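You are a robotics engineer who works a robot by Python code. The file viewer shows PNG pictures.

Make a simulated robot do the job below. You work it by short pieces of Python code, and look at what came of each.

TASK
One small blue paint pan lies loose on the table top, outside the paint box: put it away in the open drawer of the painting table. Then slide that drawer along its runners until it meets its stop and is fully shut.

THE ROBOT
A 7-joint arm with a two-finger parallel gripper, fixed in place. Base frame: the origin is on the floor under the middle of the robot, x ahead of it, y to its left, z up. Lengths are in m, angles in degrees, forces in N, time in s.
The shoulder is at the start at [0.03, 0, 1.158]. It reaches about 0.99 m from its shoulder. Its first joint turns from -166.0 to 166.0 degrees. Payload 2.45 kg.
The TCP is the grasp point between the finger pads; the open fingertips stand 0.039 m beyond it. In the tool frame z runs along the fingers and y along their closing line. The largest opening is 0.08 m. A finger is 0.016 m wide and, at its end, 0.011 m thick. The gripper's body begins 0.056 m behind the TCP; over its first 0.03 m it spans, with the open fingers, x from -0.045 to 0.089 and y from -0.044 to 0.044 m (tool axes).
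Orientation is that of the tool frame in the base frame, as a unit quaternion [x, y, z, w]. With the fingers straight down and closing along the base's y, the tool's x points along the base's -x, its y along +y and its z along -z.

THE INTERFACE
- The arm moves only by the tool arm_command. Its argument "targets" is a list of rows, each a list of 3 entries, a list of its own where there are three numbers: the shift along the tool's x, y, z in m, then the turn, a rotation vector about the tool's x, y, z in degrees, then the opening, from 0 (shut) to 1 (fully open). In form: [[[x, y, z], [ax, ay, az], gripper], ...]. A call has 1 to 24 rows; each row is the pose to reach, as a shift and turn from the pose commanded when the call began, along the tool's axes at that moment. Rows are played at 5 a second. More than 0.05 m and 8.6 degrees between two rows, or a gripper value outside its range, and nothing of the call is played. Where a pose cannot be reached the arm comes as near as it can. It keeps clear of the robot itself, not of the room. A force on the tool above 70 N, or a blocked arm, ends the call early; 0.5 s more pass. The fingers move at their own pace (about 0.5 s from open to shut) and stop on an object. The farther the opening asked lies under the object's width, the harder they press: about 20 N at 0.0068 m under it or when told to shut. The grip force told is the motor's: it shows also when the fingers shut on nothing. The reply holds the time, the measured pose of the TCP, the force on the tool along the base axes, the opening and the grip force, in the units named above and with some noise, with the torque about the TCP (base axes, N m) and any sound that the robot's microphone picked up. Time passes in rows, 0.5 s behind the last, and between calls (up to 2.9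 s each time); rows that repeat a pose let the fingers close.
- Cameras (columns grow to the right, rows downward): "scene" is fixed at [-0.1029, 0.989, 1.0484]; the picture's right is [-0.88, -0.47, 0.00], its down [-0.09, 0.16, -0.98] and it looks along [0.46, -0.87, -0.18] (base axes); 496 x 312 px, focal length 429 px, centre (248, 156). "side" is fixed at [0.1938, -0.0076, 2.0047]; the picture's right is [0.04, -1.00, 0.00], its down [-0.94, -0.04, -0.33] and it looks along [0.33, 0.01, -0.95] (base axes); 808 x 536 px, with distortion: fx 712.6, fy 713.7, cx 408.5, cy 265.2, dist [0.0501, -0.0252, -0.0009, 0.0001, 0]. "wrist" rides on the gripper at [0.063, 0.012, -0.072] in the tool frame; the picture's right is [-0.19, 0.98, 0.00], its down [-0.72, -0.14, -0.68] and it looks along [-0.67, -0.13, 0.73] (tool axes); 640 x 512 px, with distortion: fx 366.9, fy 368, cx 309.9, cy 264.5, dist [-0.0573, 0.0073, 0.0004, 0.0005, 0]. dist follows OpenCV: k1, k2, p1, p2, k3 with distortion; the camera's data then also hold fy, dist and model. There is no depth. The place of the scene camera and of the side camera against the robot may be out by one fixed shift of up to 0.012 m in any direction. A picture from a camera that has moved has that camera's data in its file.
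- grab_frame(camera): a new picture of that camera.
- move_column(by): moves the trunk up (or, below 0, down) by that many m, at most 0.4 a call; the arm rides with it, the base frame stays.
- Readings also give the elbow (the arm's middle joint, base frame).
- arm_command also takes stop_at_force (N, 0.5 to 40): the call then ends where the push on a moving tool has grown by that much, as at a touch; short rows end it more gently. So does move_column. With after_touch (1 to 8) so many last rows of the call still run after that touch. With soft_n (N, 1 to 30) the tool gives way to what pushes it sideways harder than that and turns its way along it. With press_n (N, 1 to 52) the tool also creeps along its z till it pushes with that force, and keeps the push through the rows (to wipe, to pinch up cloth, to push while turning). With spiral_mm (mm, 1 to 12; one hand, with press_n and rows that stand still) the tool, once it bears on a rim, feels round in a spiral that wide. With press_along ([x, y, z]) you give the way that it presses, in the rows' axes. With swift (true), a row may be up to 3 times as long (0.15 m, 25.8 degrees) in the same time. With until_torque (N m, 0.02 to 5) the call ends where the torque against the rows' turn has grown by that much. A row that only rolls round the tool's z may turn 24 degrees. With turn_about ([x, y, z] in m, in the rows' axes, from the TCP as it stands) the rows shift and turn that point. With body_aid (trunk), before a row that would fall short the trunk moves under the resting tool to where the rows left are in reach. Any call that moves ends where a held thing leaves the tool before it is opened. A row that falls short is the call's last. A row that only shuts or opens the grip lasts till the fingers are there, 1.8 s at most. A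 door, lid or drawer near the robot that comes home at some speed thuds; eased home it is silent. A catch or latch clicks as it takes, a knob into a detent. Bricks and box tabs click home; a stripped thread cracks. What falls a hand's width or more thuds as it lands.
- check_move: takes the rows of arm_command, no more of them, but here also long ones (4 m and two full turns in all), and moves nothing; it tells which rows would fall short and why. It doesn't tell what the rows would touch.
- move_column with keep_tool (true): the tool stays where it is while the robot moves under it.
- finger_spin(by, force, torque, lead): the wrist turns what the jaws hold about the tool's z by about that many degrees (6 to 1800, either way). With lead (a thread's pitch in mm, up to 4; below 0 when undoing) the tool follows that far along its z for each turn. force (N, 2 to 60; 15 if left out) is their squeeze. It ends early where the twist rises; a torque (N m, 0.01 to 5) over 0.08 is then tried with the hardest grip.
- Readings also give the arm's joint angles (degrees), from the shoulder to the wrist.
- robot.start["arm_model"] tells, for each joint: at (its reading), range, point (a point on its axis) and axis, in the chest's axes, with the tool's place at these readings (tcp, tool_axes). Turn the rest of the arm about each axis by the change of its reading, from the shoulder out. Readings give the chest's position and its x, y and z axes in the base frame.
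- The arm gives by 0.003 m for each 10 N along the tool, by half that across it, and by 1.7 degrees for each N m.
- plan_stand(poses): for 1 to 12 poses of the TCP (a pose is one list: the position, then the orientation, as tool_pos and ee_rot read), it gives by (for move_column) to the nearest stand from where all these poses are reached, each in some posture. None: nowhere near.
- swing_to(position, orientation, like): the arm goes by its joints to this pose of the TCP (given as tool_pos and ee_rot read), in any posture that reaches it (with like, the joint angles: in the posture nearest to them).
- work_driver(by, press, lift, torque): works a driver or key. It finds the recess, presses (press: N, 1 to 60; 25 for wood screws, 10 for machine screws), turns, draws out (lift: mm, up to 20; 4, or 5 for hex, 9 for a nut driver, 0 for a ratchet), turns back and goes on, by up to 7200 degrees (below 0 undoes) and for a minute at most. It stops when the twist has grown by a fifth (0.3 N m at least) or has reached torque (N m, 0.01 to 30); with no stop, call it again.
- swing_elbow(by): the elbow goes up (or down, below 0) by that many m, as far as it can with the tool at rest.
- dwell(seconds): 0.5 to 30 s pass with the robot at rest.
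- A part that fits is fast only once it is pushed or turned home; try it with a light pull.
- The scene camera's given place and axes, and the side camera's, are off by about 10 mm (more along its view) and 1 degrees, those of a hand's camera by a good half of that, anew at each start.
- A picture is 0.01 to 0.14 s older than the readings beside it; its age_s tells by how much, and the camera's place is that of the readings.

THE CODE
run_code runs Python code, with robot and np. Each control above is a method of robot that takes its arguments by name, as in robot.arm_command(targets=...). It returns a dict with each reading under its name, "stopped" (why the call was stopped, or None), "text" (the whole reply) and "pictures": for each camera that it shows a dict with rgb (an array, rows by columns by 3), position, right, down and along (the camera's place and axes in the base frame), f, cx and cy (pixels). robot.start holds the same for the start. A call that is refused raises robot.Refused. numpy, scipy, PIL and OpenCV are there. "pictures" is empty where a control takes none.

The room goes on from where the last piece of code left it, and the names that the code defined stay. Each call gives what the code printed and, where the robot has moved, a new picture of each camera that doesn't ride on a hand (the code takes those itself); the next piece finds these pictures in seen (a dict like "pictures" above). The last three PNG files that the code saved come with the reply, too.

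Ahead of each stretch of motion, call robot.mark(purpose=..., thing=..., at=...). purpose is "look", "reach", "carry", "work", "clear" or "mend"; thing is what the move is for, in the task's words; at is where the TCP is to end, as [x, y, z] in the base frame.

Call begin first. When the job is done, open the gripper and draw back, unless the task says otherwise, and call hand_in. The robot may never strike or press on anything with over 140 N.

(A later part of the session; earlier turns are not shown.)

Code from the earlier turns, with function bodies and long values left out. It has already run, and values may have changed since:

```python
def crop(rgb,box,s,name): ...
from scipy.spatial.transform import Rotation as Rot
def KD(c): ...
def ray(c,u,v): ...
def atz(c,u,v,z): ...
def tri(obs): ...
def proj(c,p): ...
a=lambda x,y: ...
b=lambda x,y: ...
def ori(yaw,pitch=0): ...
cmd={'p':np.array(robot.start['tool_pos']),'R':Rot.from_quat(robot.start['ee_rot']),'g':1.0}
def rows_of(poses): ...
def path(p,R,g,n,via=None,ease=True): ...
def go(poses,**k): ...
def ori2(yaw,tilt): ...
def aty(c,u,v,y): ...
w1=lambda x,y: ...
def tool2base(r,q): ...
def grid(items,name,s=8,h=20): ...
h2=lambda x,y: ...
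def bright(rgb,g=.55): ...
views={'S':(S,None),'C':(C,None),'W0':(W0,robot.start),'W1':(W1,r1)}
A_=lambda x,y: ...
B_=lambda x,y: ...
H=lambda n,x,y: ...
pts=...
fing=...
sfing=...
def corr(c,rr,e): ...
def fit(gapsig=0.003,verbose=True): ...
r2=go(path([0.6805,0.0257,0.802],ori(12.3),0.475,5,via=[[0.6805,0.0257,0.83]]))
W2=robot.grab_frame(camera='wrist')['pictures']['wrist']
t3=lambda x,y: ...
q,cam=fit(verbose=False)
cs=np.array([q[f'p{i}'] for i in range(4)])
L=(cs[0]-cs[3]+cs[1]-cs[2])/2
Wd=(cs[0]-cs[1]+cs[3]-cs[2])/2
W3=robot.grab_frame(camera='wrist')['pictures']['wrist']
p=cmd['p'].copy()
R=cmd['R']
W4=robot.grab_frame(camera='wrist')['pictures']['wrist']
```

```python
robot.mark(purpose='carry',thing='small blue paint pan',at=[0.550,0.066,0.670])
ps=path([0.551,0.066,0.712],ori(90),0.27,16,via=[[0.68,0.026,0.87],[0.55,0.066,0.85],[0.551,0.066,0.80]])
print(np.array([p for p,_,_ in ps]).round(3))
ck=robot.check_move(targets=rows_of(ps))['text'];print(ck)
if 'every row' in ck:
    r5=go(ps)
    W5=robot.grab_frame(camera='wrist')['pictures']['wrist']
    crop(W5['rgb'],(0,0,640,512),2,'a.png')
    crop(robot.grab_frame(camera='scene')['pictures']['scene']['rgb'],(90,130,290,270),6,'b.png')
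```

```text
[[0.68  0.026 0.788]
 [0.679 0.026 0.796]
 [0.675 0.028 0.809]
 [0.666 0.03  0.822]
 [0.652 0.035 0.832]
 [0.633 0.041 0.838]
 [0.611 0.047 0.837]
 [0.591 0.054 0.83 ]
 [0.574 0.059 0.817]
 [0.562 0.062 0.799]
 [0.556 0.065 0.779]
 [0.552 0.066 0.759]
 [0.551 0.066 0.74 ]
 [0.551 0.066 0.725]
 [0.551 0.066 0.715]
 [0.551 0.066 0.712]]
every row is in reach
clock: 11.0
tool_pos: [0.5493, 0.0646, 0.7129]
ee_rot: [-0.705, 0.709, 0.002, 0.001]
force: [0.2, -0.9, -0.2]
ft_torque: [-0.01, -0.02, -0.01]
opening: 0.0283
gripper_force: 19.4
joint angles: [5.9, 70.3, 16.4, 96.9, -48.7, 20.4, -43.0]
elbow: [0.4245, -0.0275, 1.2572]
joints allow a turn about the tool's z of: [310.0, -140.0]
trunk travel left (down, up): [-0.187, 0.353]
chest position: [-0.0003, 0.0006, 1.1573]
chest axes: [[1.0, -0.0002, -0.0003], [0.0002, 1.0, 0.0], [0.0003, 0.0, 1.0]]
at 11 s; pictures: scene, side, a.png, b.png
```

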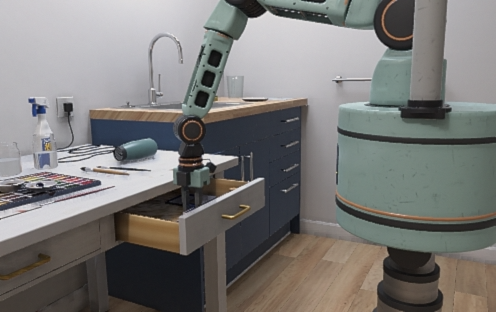

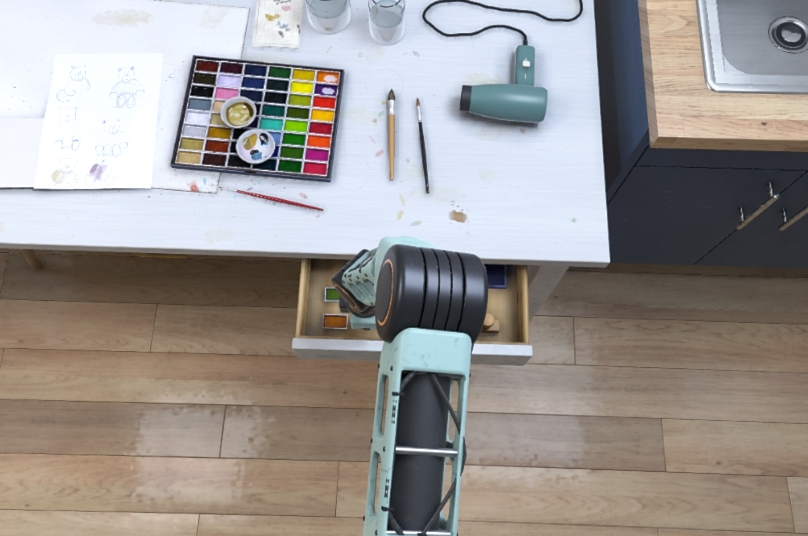

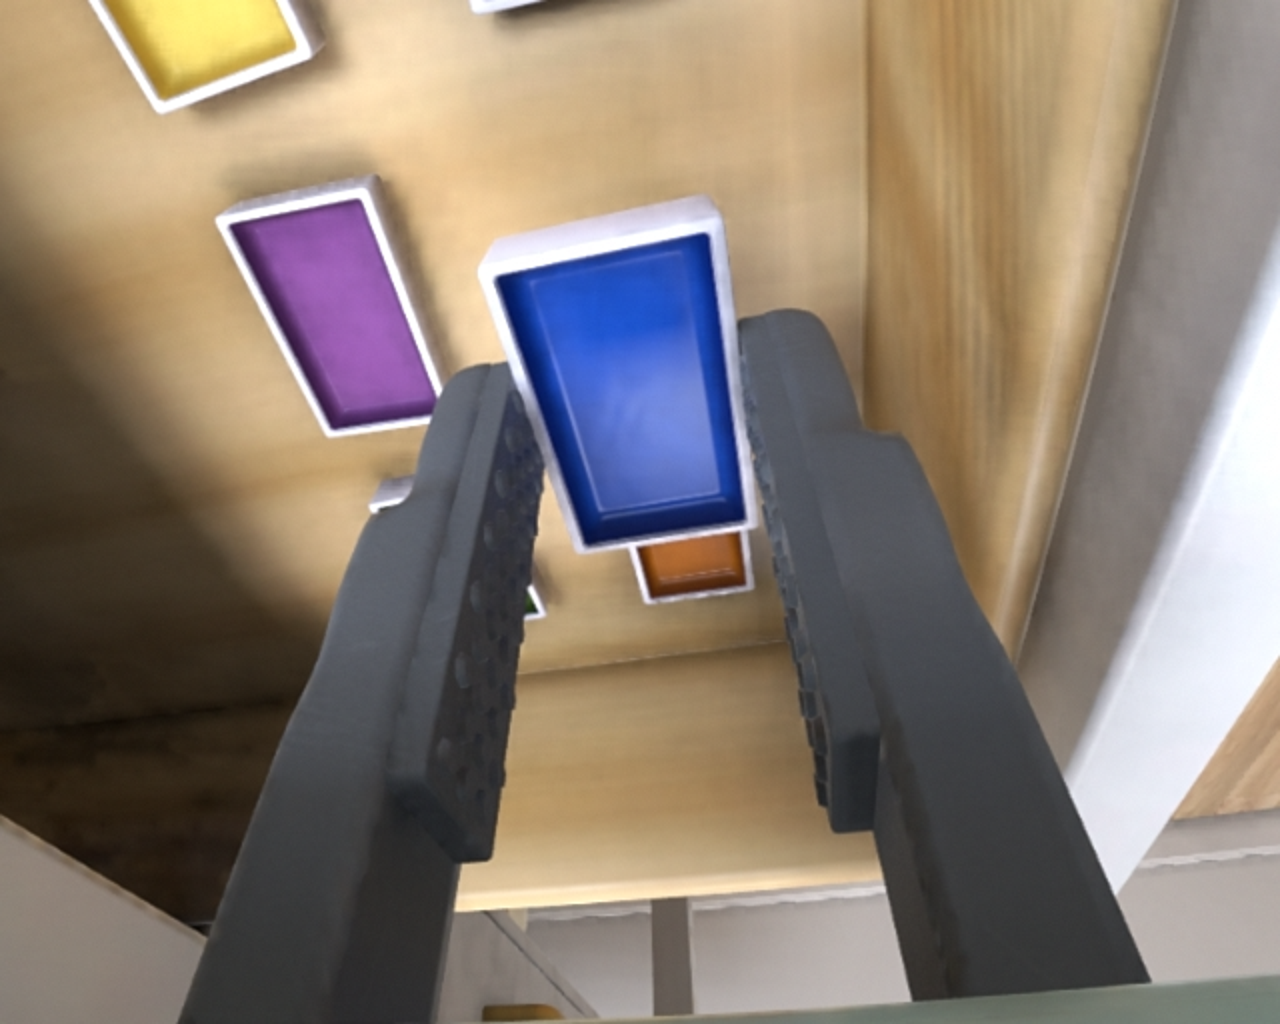

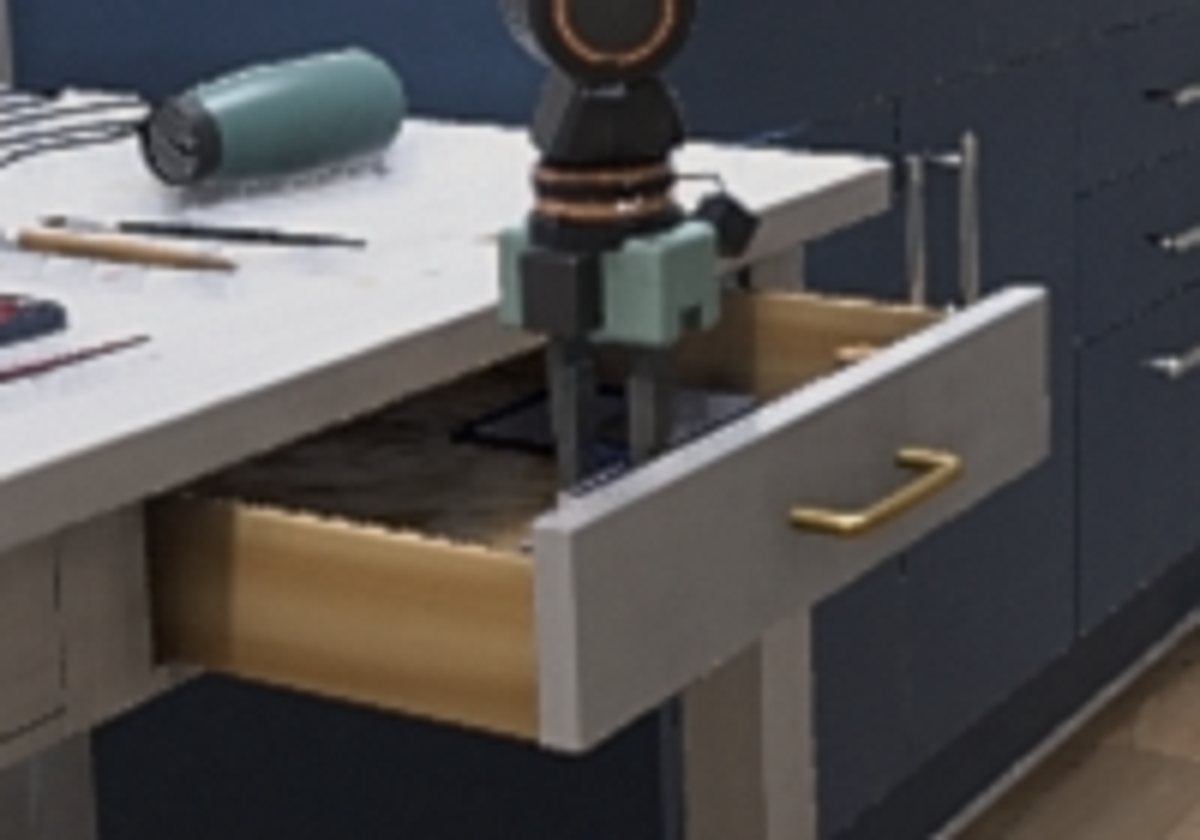

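```python
views['W5']=(W5,r5)
Q=lambda x,y:('W0',380+x/4-.5,y/4-.5)
pts['y_fl']=('dp',[H('W5',160,115),A_(554,445)])
pts['y_nl']=('dp',[H('W5',311,56),Q(342,378),A_(553,521)])
pts['pu_fr']=('dp',[H('W5',215,219),A_(512,444)])
pts['pu_nr']=('dp',[H('W5',366,186),Q(416,361),A_(508,518)])
pts['pu_fl']=('dp',[H('W5',328,437),Q(591,452),A_(391,437)])
pts['o_fl']=('dp',[H('W5',646,605),Q(921,167),A_(216,569)])
pts['o_nl']=('dp',[H('W5',753,589),Q(956,29),A_(213,645)])
pts['g_nl']=('dp',[H('W5',546,616),Q(885,285),A_(222,509)])
pts['g_fr']=('dp',[H('W5',369,505),Q(669,437),A_(347,436)])
pts['r_fl']=('dp',[H('W5',474,14),Q(350,270),A_(551,579)])
q,cam=fit(verbose=False)
for k in ('red','orange','purple','yellow','green','fLi','fLo','fRo','hL','hR','r_fl','o_fl','o_nl','pu_nr','pu_fl','tc'):print(k,q[k].round(4))
for z in (.013,.015,.017):
    cs=np.array([atz(cam['W5'],*h2(*p),r5['tool_pos'][2]-z) for p in [(757,527),(578,555),(477,267),(722,214)]])
    print(cs.mean(0).round(4),np.linalg.norm(cs[0]-cs[3]),np.linalg.norm(cs[0]-cs[1]))
print('front inner top edge',atz(cam['W5'],*h2(1070,775),q['zfr'][0]),atz(cam['W5'],*h2(1275,235),q['zfr'][0]))
print('floor edge',atz(cam['W5'],*h2(864,200),q['zdp'][0]-.009))
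```

```text
res eW [-0.0093 -0.0031  0.0101]
res ('W0', 'A', -1) [7.4756 0.2565]
res ('W0', 'B', -1) [5.002  0.0686]
res ('W0', 'A', 1) [2.2328 3.5422]
res ('W0', 'C', -1) [13.9627 -0.1933]
res ('W0', 'D', -1) [11.3294 -1.3089]
res ('W0', 'D', 1) [ 3.6875 -0.4013]
res ('W2', 'A', -1) [-2.4398 -1.5835]
res ('W2', 'A', 1) [-3.2008 -0.4896]
res ('W2', 'C', -1) [-5.4286  0.1102]
res ('W2', 'D', -1) [-4.6941  0.9904]
res ('W2', 'D', 1) [-3.2248  0.3386]
cost 70.73954044463143
eS [ 0.0099 -0.0038 -0.0145 -0.0101 -0.0028 -0.0015] [0.0084 0.0078 0.0037 0.0056 0.0063 0.0029]
eC [ 0.0038 -0.0127  0.0022  0.0079 -0.0099 -0.0084] [0.0056 0.0052 0.0055 0.0033 0.0047 0.0048]
eW [-0.0093 -0.0031  0.0101  0.0078 -0.0044  0.0028] [0.0005 0.0002 0.001  0.0014 0.0017 0.002 ]
fw [0.0067 0.0075] [0.0003 0.0002]
zr [-0.0193] [0.0006]
zpan [0.7677] [0.0015]
ztab [0.7592] [0.0013]
zfr [0.7252] [0.0016]
zh [0.6809] [0.0019]
zdp [0.6492] [0.0015]
dW0 [ 0.0001 -0.0001] [0.0005 0.0006]
dW1 [0.0095 0.0005] [0.0006 0.0003]
dW2 [0.0141 0.0004] [0.0006 0.0004]
red [0.5519 0.0007 0.6492]
orange [0.5511 0.1307 0.6492]
purple [0.6063 0.0661 0.6492]
yellow [0.6067 0.001  0.6492]
green [0.606  0.1312 0.6492]
fLi [0.4976 0.1959 0.7253]
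fLo [0.4789 0.1962 0.7252]
fRo [ 0.4815 -0.2371  0.7252]
hL [0.4478 0.0286 0.6808]
hR [ 0.4484 -0.0703  0.6809]
r_fl [0.5666 0.0237 0.6492]
o_fl [0.5654 0.155  0.6492]
o_nl [0.5373 0.1541 0.6492]
pu_nr [0.5917 0.0427 0.6492]
pu_fl [0.6219 0.0891 0.6491]
tc [ 0.653  -0.3753  0.7592]
[0.5508 0.062  0.6999] 0.04358578741738184 0.02567763553235656
[0.551  0.0634 0.6979] 0.0447603010208317 0.02636957513065677
[0.5512 0.0647 0.6959] 0.04593481462428158 0.027061514728956976
front inner top edge [0.49993493 0.11491445 0.72523833] [0.50191056 0.03853548 0.72523833]
floor edge [0.50926958 0.06512637 0.64016583]
at 11 s; pictures: none, as the robot has not moved
```

```python
robot.mark(purpose='carry',thing='small blue paint pan',at=[0.553,0.0665,0.667])
r6=go(path([0.5535,0.067,0.665],ori(90.3),0.27,10,via=[[0.5535,0.067,0.69]],ease=False),stop_at_force=2.5)
W6=robot.grab_frame(camera='wrist')['pictures']['wrist']
crop(W6['rgb'],(0,0,640,512),2,'a.png')
crop(robot.grab_frame(camera='scene')['pictures']['scene']['rgb'],(90,130,290,270),6,'b.png')
```

```text
clock: 13.9
tool_pos: [0.5523, 0.065, 0.6686]
ee_rot: [0.709, -0.705, -0.003, 0.001]
force: [0.7, 0.4, 0.2]
ft_torque: [-0.01, -0.02, 0.04]
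opening: 0.0283
gripper_force: 19.7
joint angles: [4.7, 76.1, 15.0, 91.9, -49.4, 19.1, -43.4]
elbow: [0.4326, -0.0227, 1.2187]
joints allow a turn about the tool's z of: [310.0, -140.0]
trunk travel left (down, up): [-0.187, 0.353]
chest position: [-0.0003, 0.0007, 1.1572]
chest axes: [[1.0, -0.0002, -0.0004], [0.0002, 1.0, 0.0], [0.0004, 0.0, 1.0]]
stopped in row 10: the force on the tool changed by as much as was asked; the commanded pose now lies on the row's line, as far along as the tool got
at 14 s; pictures: scene, side, a.png, b.png
```

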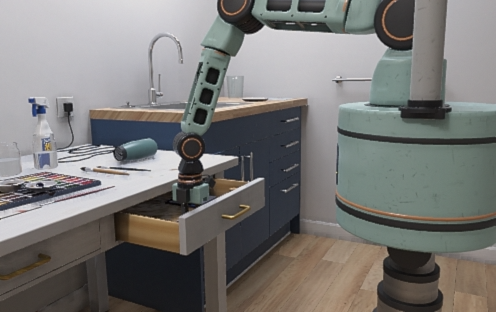

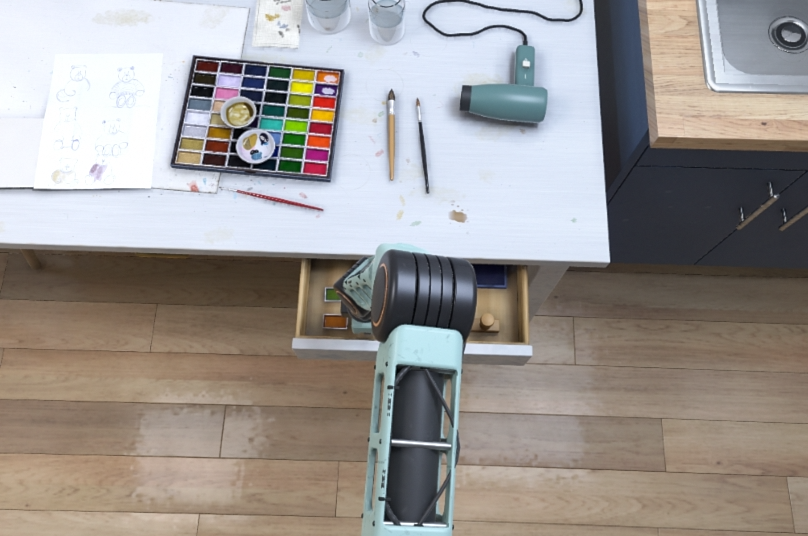

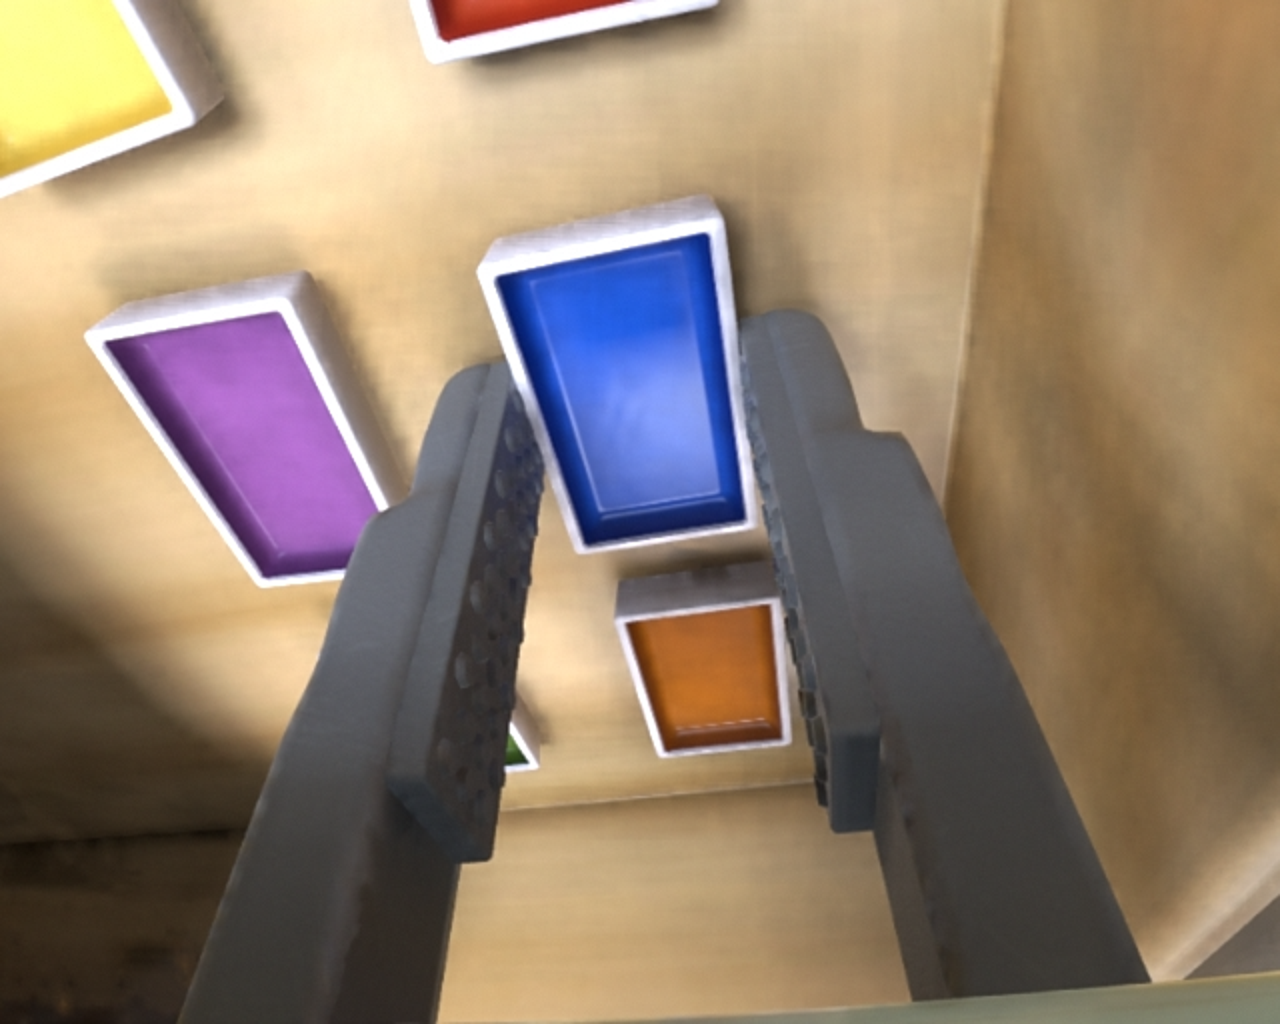

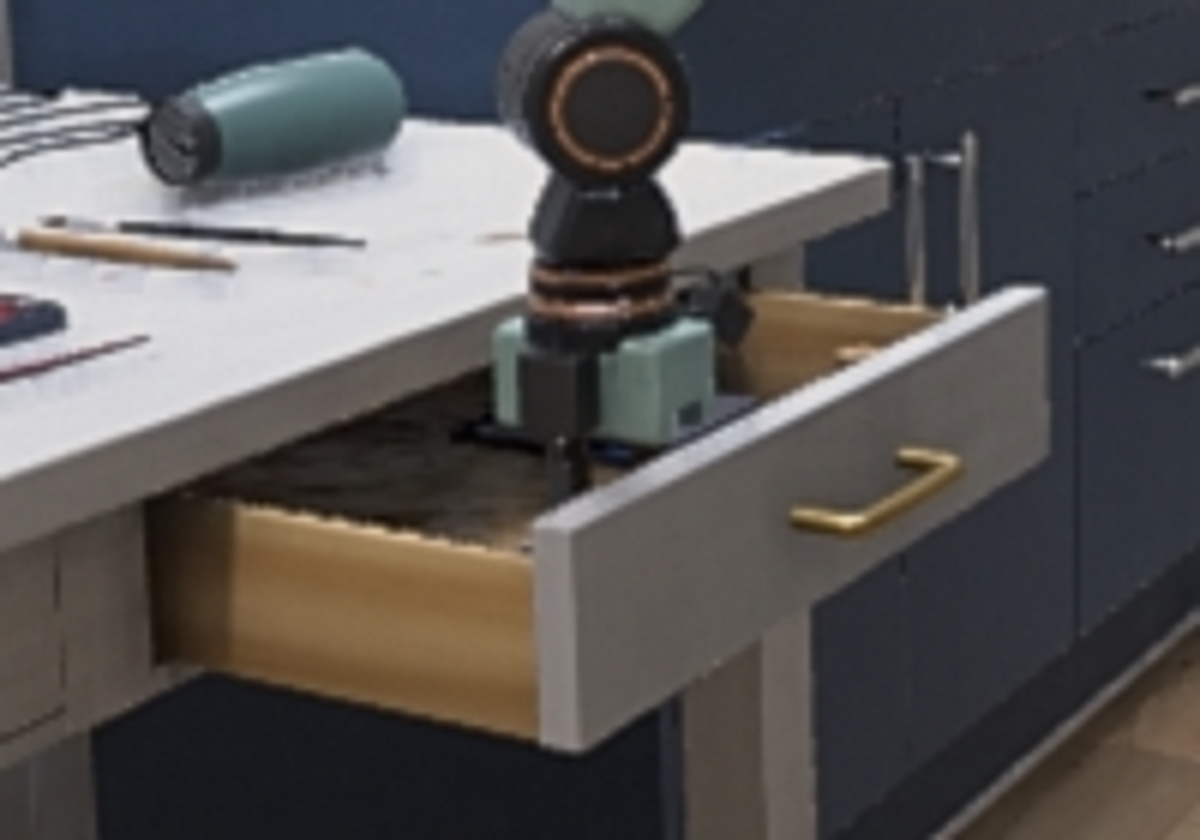

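```python
cmd.update(p=np.array([0.5535,0.067,0.6686]),R=ori(90.3))
Cc=cam['C'];bb=lambda x,y:(Cc,90+x/6-.5,130+y/6-.5)
for y in (0.18,0.19,0.197):print('apron',aty(*bb(146,505),y),aty(*bb(156,660),y))
def atx(c,u,v,x):
    o,d=ray(c,u,v); return o+d*(x-o[0])/d[0]
print('table under',atx(*bb(890,207),.653),atx(*bb(890,162),.653))
e=lambda x,y:(Cc,x/6-.5,180+y/6-.5)
print('other handle corner',atz(*e(290,470),.681),'root',atz(*e(240,455),.681),'own root',atz(*bb(797,515),.681))
print('front bottom',aty(*bb(582,752),.196),'other bottom',atz(*e(604,410),.635))
def pose_for(bar,R,off): return np.array(bar)-R.apply([0,0,off])
for yaw,tilt,off in ((90,70,.004),(90,65,.004),(90,60,.004),(0,60,.037),(0,55,.037)):
    R=ori2(yaw,tilt)
    seq=[(np.array([0.5535,0.067,0.78]),ori(90)),(np.array([0.45,0.0,0.78]),ori2((yaw+90)/2,tilt/2)),(pose_for([.448,-.021,.681],R,off+.035),R),(pose_for([.448,-.021,.681],R,off),R),(pose_for([.69,-.021,.681],R,off),R)]
    print(yaw,tilt,robot.check_move(targets=rows_of([(p,R,.45) for p,R in seq]))['text'])
```

```text
apron [0.71976172 0.18       0.69600181] [0.72058935 0.18       0.62378285]
apron [0.70947728 0.19       0.70045505] [0.71029452 0.19       0.62914309]
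apron [0.70227818 0.197      0.70357233] [0.70308813 0.197      0.63289525]
table under [ 0.653      -0.37893961  0.72951848] [ 0.653      -0.37991184  0.75752777]
other handle corner [0.66433263 0.42550914 0.681     ] root [0.6916188  0.42467861 0.681     ] own root [0.4763388  0.03021671 0.681     ]
front bottom [0.47771146 0.196      0.63290043] other bottom [0.69313653 0.25896795 0.635     ]
90 70 every row is in reach
90 65 every row is in reach
90 60 every row is in reach
0 60 would fall short: row 3 (row 3: the arm would meet the robot's body; short by 0.003 m and 2.0 degrees; another posture of the arm reaches the last pose; with body_aid the robot looks for a place from which the rows are in reach)
0 55 every row is in reach
at 14 s; pictures: scene, side
```

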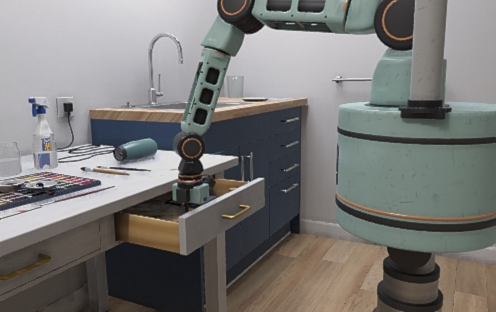

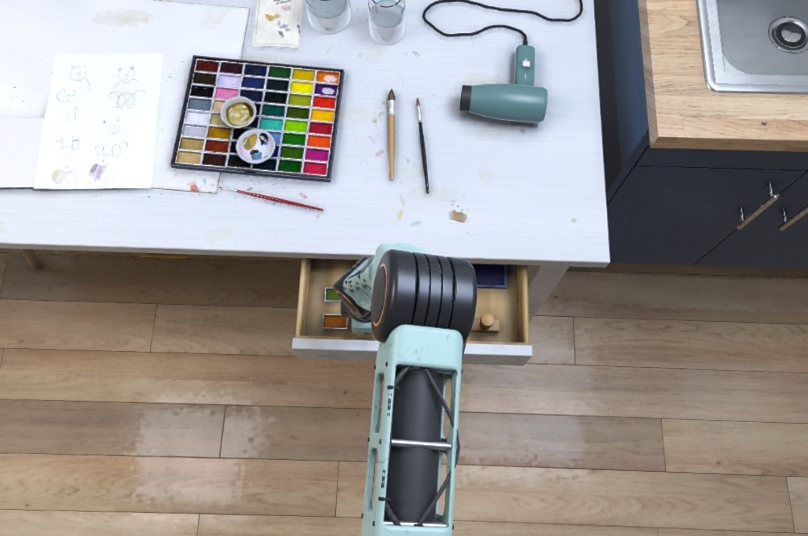

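```python
robot.mark(purpose='clear',thing='small blue paint pan',at=[0.5535,0.067,0.765])
p=cmd['p'].copy();R=cmd['R']
ps=[(p,R,0.45)]+[(p+[0,0,dz],R,0.45) for dz in (0.006,0.022,0.048,0.076,0.096)]
r7=go(ps)
W7=robot.grab_frame(camera='wrist')['pictures']['wrist']
crop(W7['rgb'],(0,0,640,512),2,'a.png')
def hand_pts(g):
    o=g*.08;tip=.039-.35*(.08-o);P_=[]
    for sx in(-1,1):
        for sy in(-1,1):
            for z in np.linspace(-.056,tip,12):
                P_+= [[sx*.008,sy*o/2,z],[sx*.008,sy*(o/2+(.012 if z>tip-.02 else .018)),z]]
    for x in np.linspace(-.045,.089,7):
        for y in np.linspace(-.046,.046,7):
            for z in(-.056,-.08,-.1,-.15,-.24):P_.append([x,y,z])
    return np.array(P_)
def clear(poses,dx=0):
    boxes={'front':([.479+dx,-.24,.633],[.502+dx,.2,.726]),'bar':([.443+dx,-.076,.676],[.453+dx,.035,.686]),'top':([.651,-.38,.729],[1.3,.9,.762])}
    out={}
    for k,(lo,hi) in boxes.items():
        out[k]=[round(float(np.linalg.norm(np.maximum(0,np.maximum(lo-X,X-hi)),axis=1).min()),3) for X in [p+R.apply(hand_pts(g)) for p,R,g in poses]]
    return out
RH=ori2(90,65);pre=pose_for([.448,-.021,.681],RH,.042)
ps=path(pre,RH,0.45,15,via=[[0.52,0.05,0.82],[0.385,-0.021,0.78]])
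print(np.array([p for p,_,_ in ps]).round(3));print(clear(ps))
print(robot.check_move(targets=rows_of(ps+[(pose_for([.448,-.021,.681],RH,.003),RH,.3),(pose_for([.68,-.021,.681],RH,.003),RH,.3)]))['text'])
```

```text
clock: 15.8
tool_pos: [0.5531, 0.0655, 0.7642]
ee_rot: [0.708, -0.706, -0.002, 0.0]
force: [0.5, -1.3, 0.4]
ft_torque: [-0.01, -0.01, -0.02]
opening: 0.0357
gripper_force: 0.1
joint angles: [7.7, 64.3, 18.9, 100.6, -46.8, 23.4, -45.0]
elbow: [0.4123, -0.0375, 1.2999]
joints allow a turn about the tool's z of: [310.0, -140.0]
trunk travel left (down, up): [-0.187, 0.353]
chest position: [-0.0002, 0.0008, 1.1573]
chest axes: [[1.0, 0.0001, -0.0004], [-0.0001, 1.0, -0.0001], [0.0004, 0.0001, 1.0]]
[[ 0.552  0.066  0.766]
 [ 0.549  0.065  0.771]
 [ 0.541  0.061  0.778]
 [ 0.53   0.055  0.785]
 [ 0.513  0.046  0.789]
 [ 0.493  0.035  0.79 ]
 [ 0.471  0.023  0.787]
 [ 0.449  0.01   0.778]
 [ 0.431 -0.001  0.766]
 [ 0.417 -0.01   0.751]
 [ 0.41  -0.016  0.735]
 [ 0.407 -0.019  0.721]
 [ 0.408 -0.021  0.709]
 [ 0.409 -0.021  0.701]
 [ 0.41  -0.021  0.699]]
{'front': [0.026, 0.027, 0.028, 0.03, 0.032, 0.031, 0.033, 0.038, 0.04, 0.04, 0.038, 0.037, 0.037, 0.036, 0.035], 'bar': [0.093, 0.092, 0.091, 0.088, 0.082, 0.074, 0.065, 0.056, 0.046, 0.039, 0.033, 0.026, 0.023, 0.02, 0.02], 'top': [0.063, 0.067, 0.076, 0.088, 0.103, 0.122, 0.144, 0.164, 0.182, 0.196, 0.205, 0.208, 0.209, 0.208, 0.207]}
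every row is in reach
at 16 s; pictures: scene, side, a.png
```

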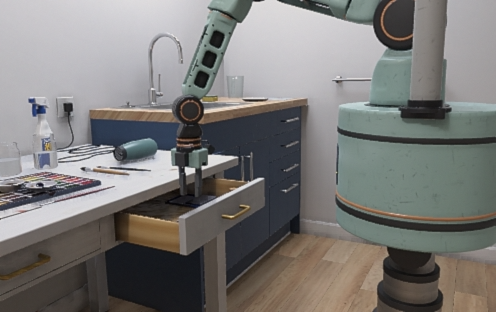

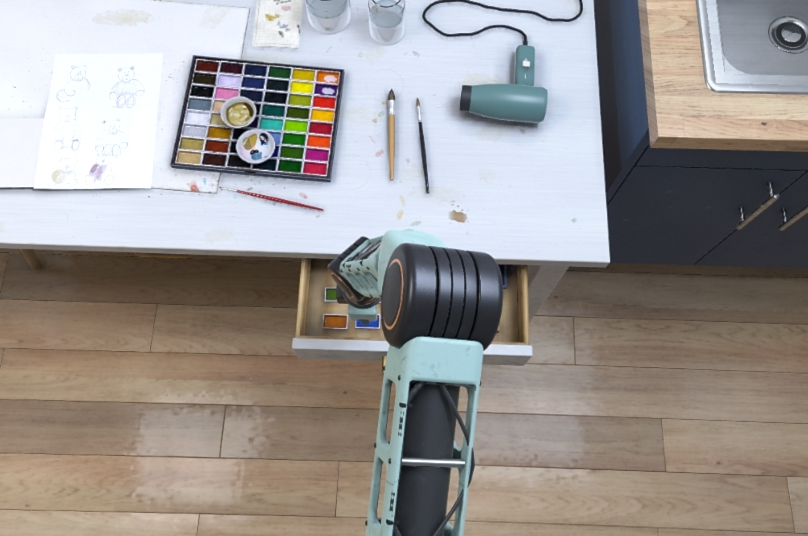

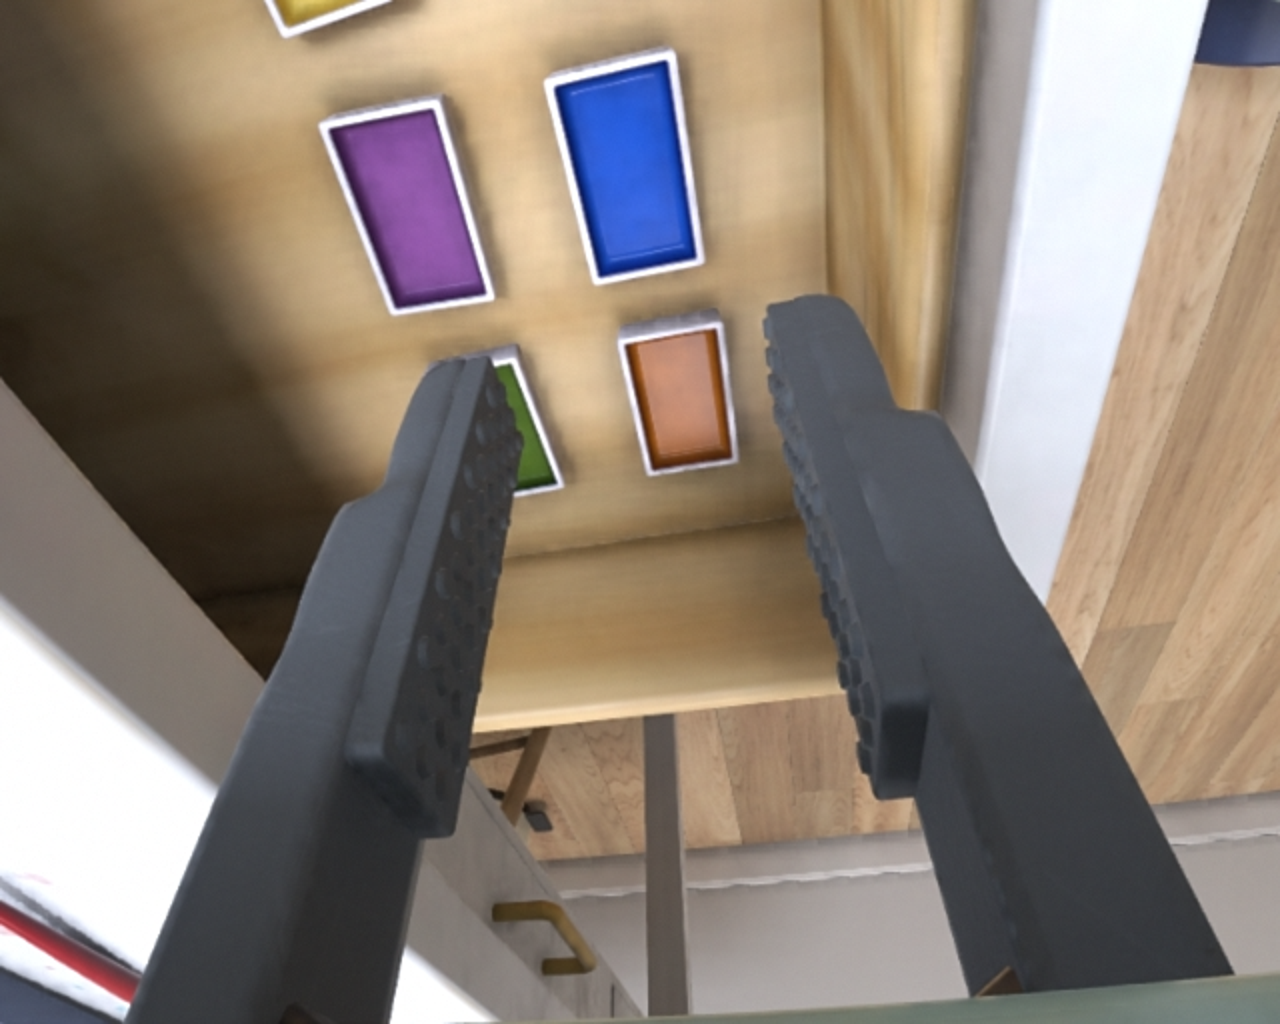

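```python
robot.mark(purpose='reach',thing='drawer handle',at=list(map(float,pose_for([.448,-.021,.681],RH,.003))))
r8=go(ps)
W8=robot.grab_frame(camera='wrist')['pictures']['wrist']
crop(W8['rgb'],(0,0,640,512),2,'a.png')
crop(robot.grab_frame(camera='scene')['pictures']['scene']['rgb'],(170,130,370,270),6,'b.png')
c8=corr(W8,r8,q['eW']);c7=corr(W7,r7,q['eW'])
print([(proj(c8,q[k])+.5)*2 for k in('hL','hR')],(proj(c8,(q['hL']+q['hR'])/2)+.5)*2)
print('other handle',tri([(c7,*h2(553,910)),e(290,470)]),tri([(c7,*h2(497,912)),e(240,455)]))
```

```text
clock: 19.3
tool_pos: [0.4086, -0.0212, 0.6993]
ee_rot: [0.597, -0.596, 0.379, -0.38]
force: [-0.5, -0.3, -0.3]
ft_torque: [0.0, 0.01, 0.02]
opening: 0.0357
gripper_force: 0.0
joint angles: [-33.8, 100.2, -20.3, 126.8, 22.1, -97.8, -50.3]
elbow: [0.3625, 0.2059, 1.052]
joints allow a turn about the tool's z of: [340.0, -150.0]
trunk travel left (down, up): [-0.187, 0.353]
chest position: [-0.0003, 0.0007, 1.1573]
chest axes: [[1.0, 0.0001, -0.0003], [-0.0001, 1.0, -0.0001], [0.0003, 0.0001, 1.0]]
[array([680.4560929 , 554.31210446]), array([551.76905728, -54.07829344])] [633.85980841 331.88777398]
other handle (array([0.6641, 0.4249, 0.6796]), [0.0014, 0.0014]) (array([0.6951, 0.4221, 0.679 ]), [0.0003, 0.0003])
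at 19 s; pictures: scene, side, a.png, b.png
```

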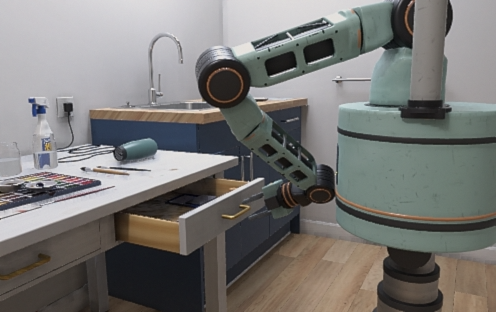

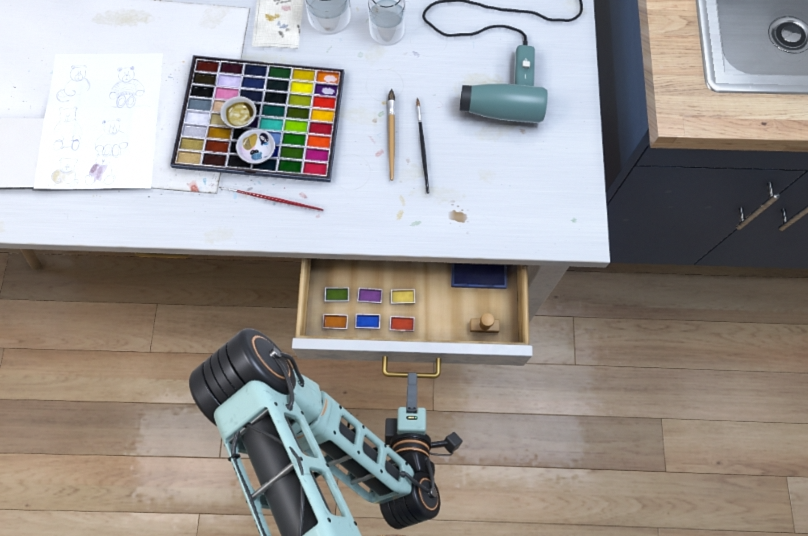

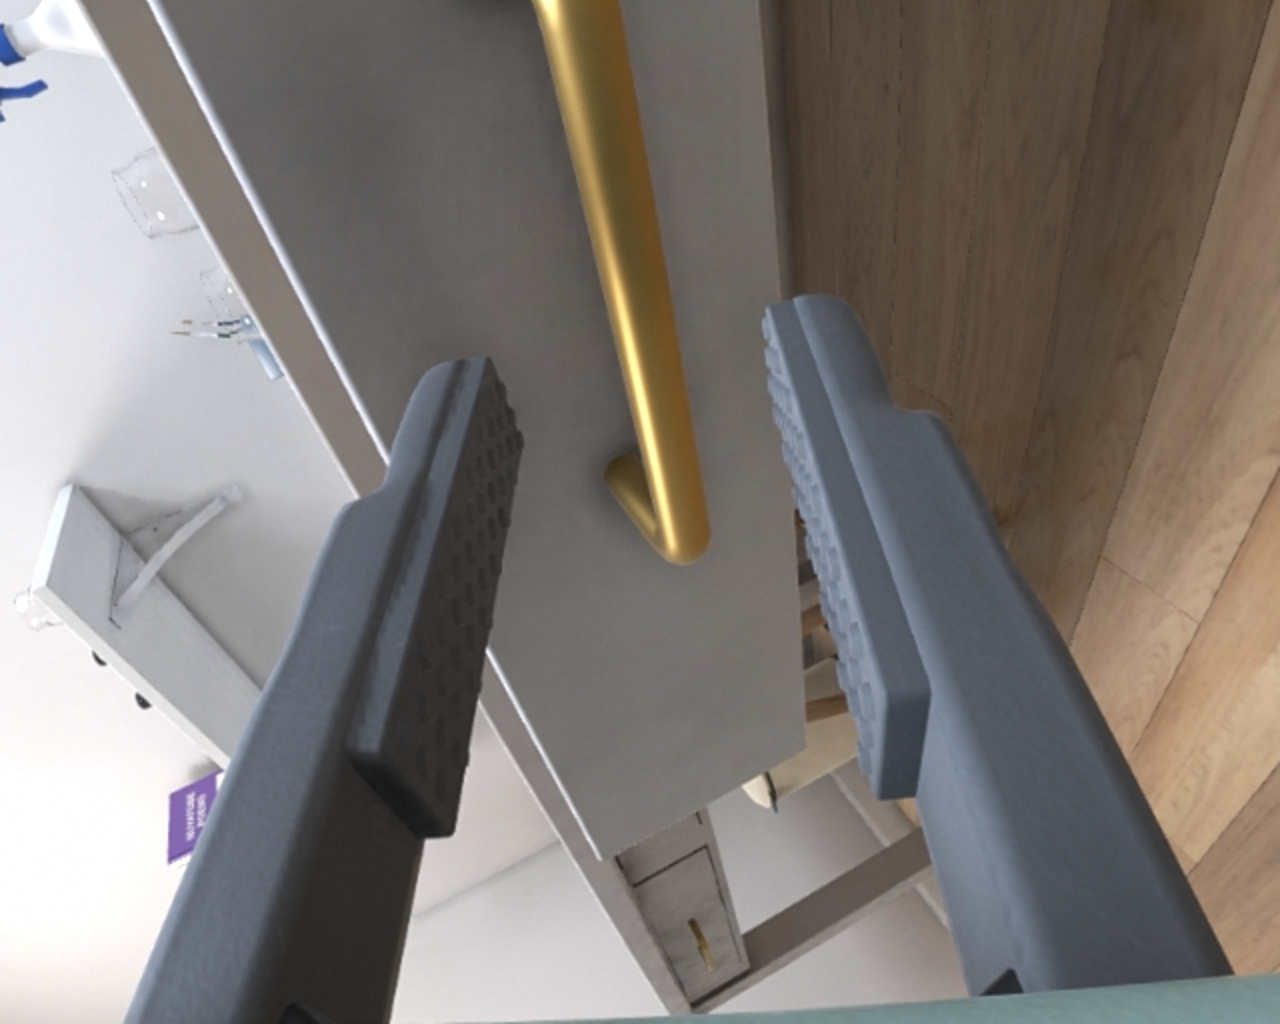

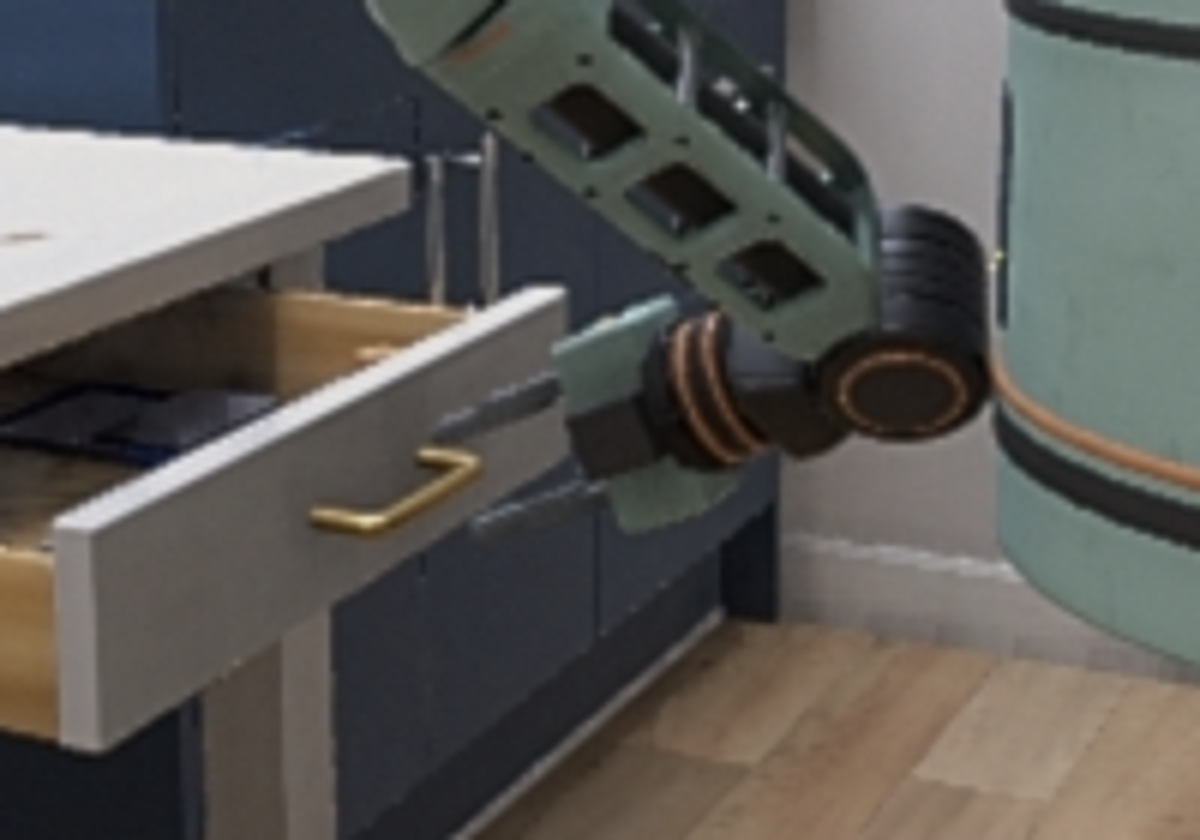

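```python
S8=seen['side']
print('stamp top',tri([(cam['S'],487.5,318),(cam['W0'],*h2(545,217)),bb(853,349)]))
bar=atx(c8,*h2(647,332),0.4475);print('bar',bar,atx(c8,*h2(600,100),0.4475),atx(c8,*h2(679,500),0.4475))
print(tri([(c8,*h2(601,860)),bb(575,532)]),q['fLo'])
G=pose_for([.4482,-.021,bar[2]],RH,.003);print(G)
ps=path(G,RH,0.3,5)
print(clear(ps))
r9=go(ps+[(G,RH,0.0)])
W9=robot.grab_frame(camera='wrist')['pictures']['wrist']
crop(W9['rgb'],(0,0,640,512),2,'a.png')
crop(robot.grab_frame(camera='scene')['pictures']['scene']['rgb'],(170,130,370,270),6,'b.png')
```

```text
stamp top (array([ 0.5532, -0.1588,  0.7033]), [0.001, 0.0019, 0.0012])
bar [ 0.4475     -0.0202855   0.67894475] [ 0.4475     -0.05353675  0.6791296 ] [0.4475     0.01481028 0.67906132]
(array([0.4787, 0.1935, 0.724 ]), [0.0007, 0.0007]) [0.47892572 0.19620085 0.72521142]
[ 0.44548108 -0.021       0.6802126 ]
{'front': [0.032, 0.025, 0.016, 0.009, 0.006], 'bar': [0.017, 0.011, 0.007, 0.005, 0.004], 'top': [0.205, 0.198, 0.19, 0.184, 0.181]}
clock: 21.8
tool_pos: [0.4458, -0.021, 0.6811]
ee_rot: [0.598, -0.596, 0.379, -0.379]
force: [-0.9, -0.8, -0.8]
ft_torque: [-0.02, 0.02, -0.01]
opening: 0.0098
gripper_force: 20.5
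joint angles: [-33.1, 100.1, -22.1, 121.0, 20.4, -92.1, -51.5]
elbow: [0.3691, 0.2027, 1.0524]
joints allow a turn about the tool's z of: [330.0, -150.0]
trunk travel left (down, up): [-0.187, 0.353]
chest position: [-0.0002, 0.0007, 1.1572]
chest axes: [[1.0, 0.0001, -0.0004], [-0.0001, 1.0, -0.0001], [0.0004, 0.0001, 1.0]]
at 22 s; pictures: scene, side, a.png, b.png
```

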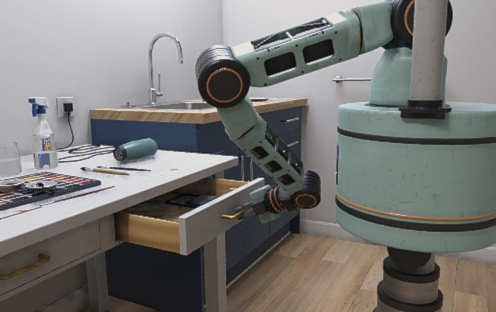

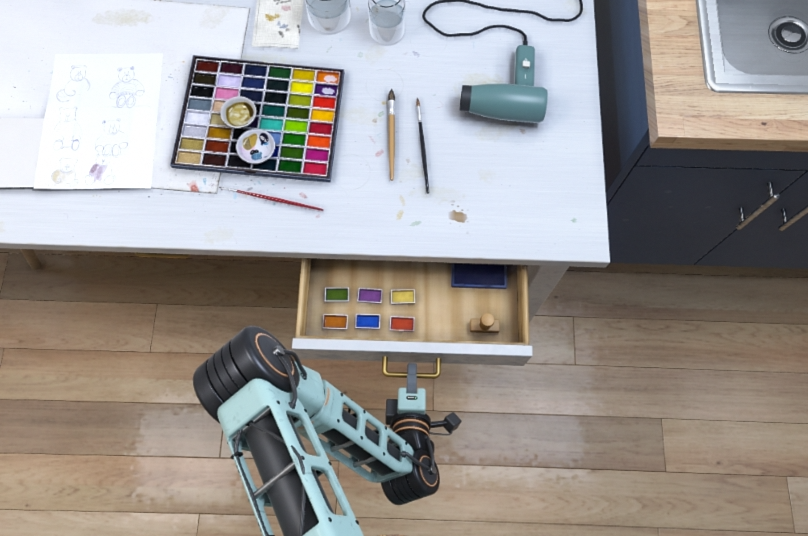

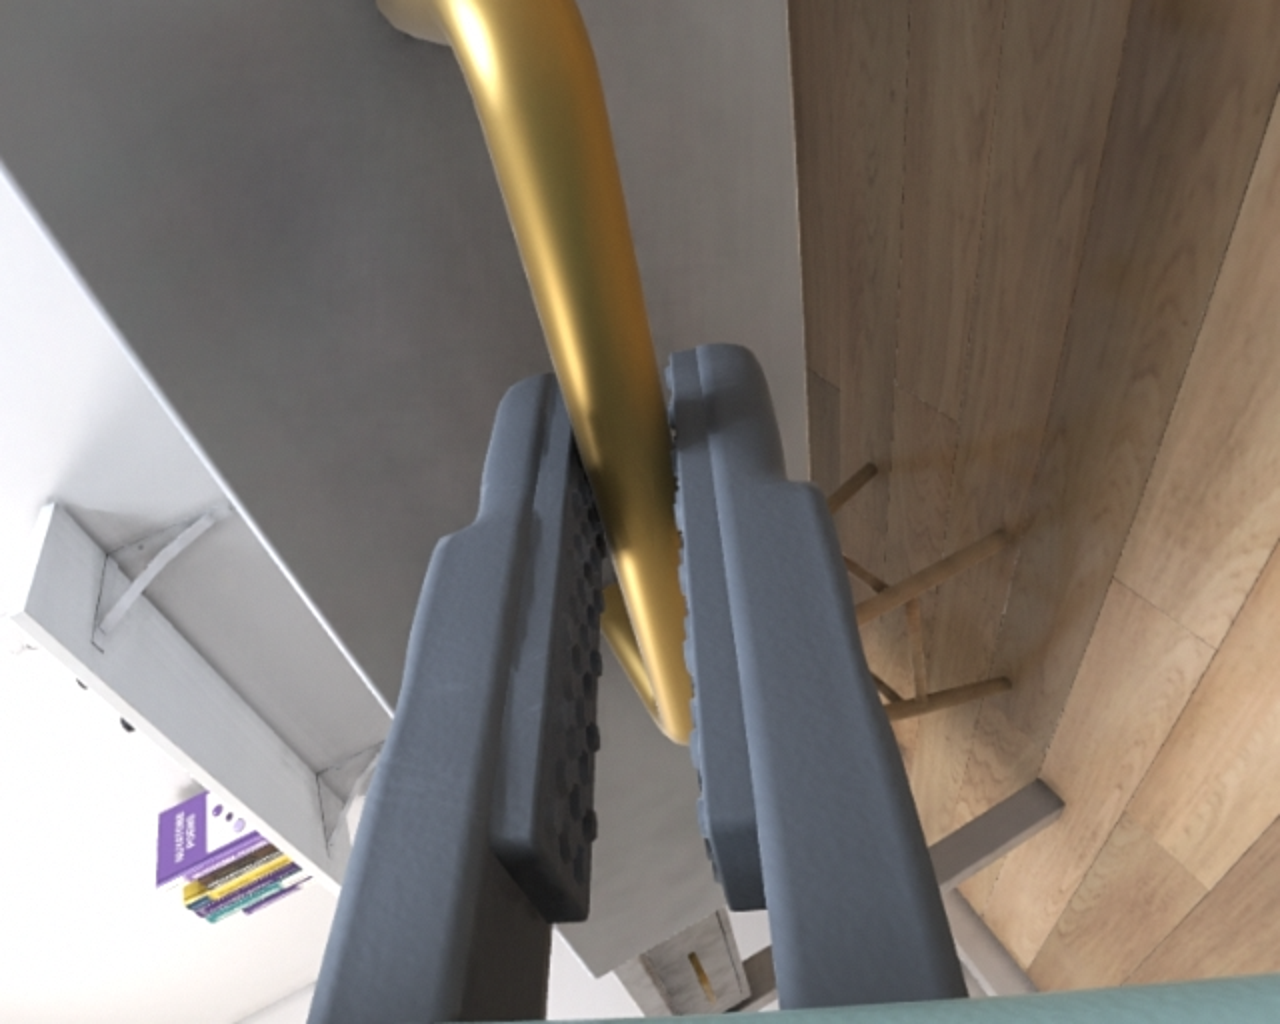

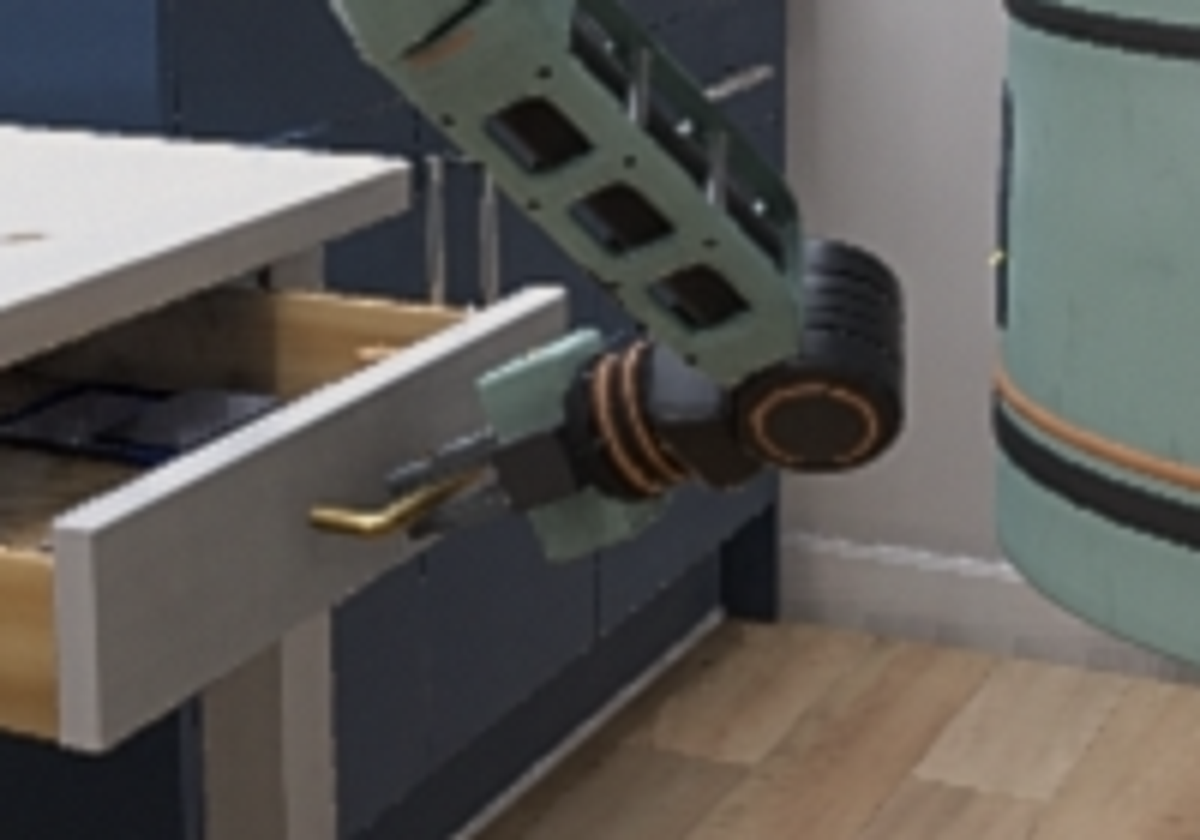

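```python
robot.mark(purpose='work',thing='drawer',at=[0.662,-0.0205,0.680])
ps=path(G+[0.192,0.0005,0],RH,0.0,18)
print(clear([(G+[0.222,0,0],RH,.12)],0.222))
r10=go(ps)
W10=robot.grab_frame(camera='wrist')['pictures']['wrist']
crop(W10['rgb'],(0,0,640,512),2,'a.png')
crop(robot.grab_frame(camera='scene')['pictures']['scene']['rgb'],(70,130,270,270),6,'b.png')
```

```text
{'front': [0.013], 'bar': [0.0], 'top': [0.015]}
clock: 25.6
tool_pos: [0.6348, -0.0203, 0.6796]
ee_rot: [0.599, -0.596, 0.379, -0.378]
force: [-2.6, 1.2, -0.7]
ft_torque: [-0.1, 0.03, -0.06]
opening: 0.0098
gripper_force: 20.3
joint angles: [-27.9, 95.2, -31.2, 97.5, 11.3, -66.1, -53.1]
elbow: [0.3951, 0.1693, 1.0873]
joints allow a turn about the tool's z of: [340.0, -150.0]
trunk travel left (down, up): [-0.187, 0.353]
chest position: [-0.0002, 0.0007, 1.1572]
chest axes: [[1.0, 0.0001, -0.0004], [-0.0001, 1.0, -0.0001], [0.0004, 0.0001, 1.0]]
at 26 s; pictures: scene, side, a.png, b.png
```

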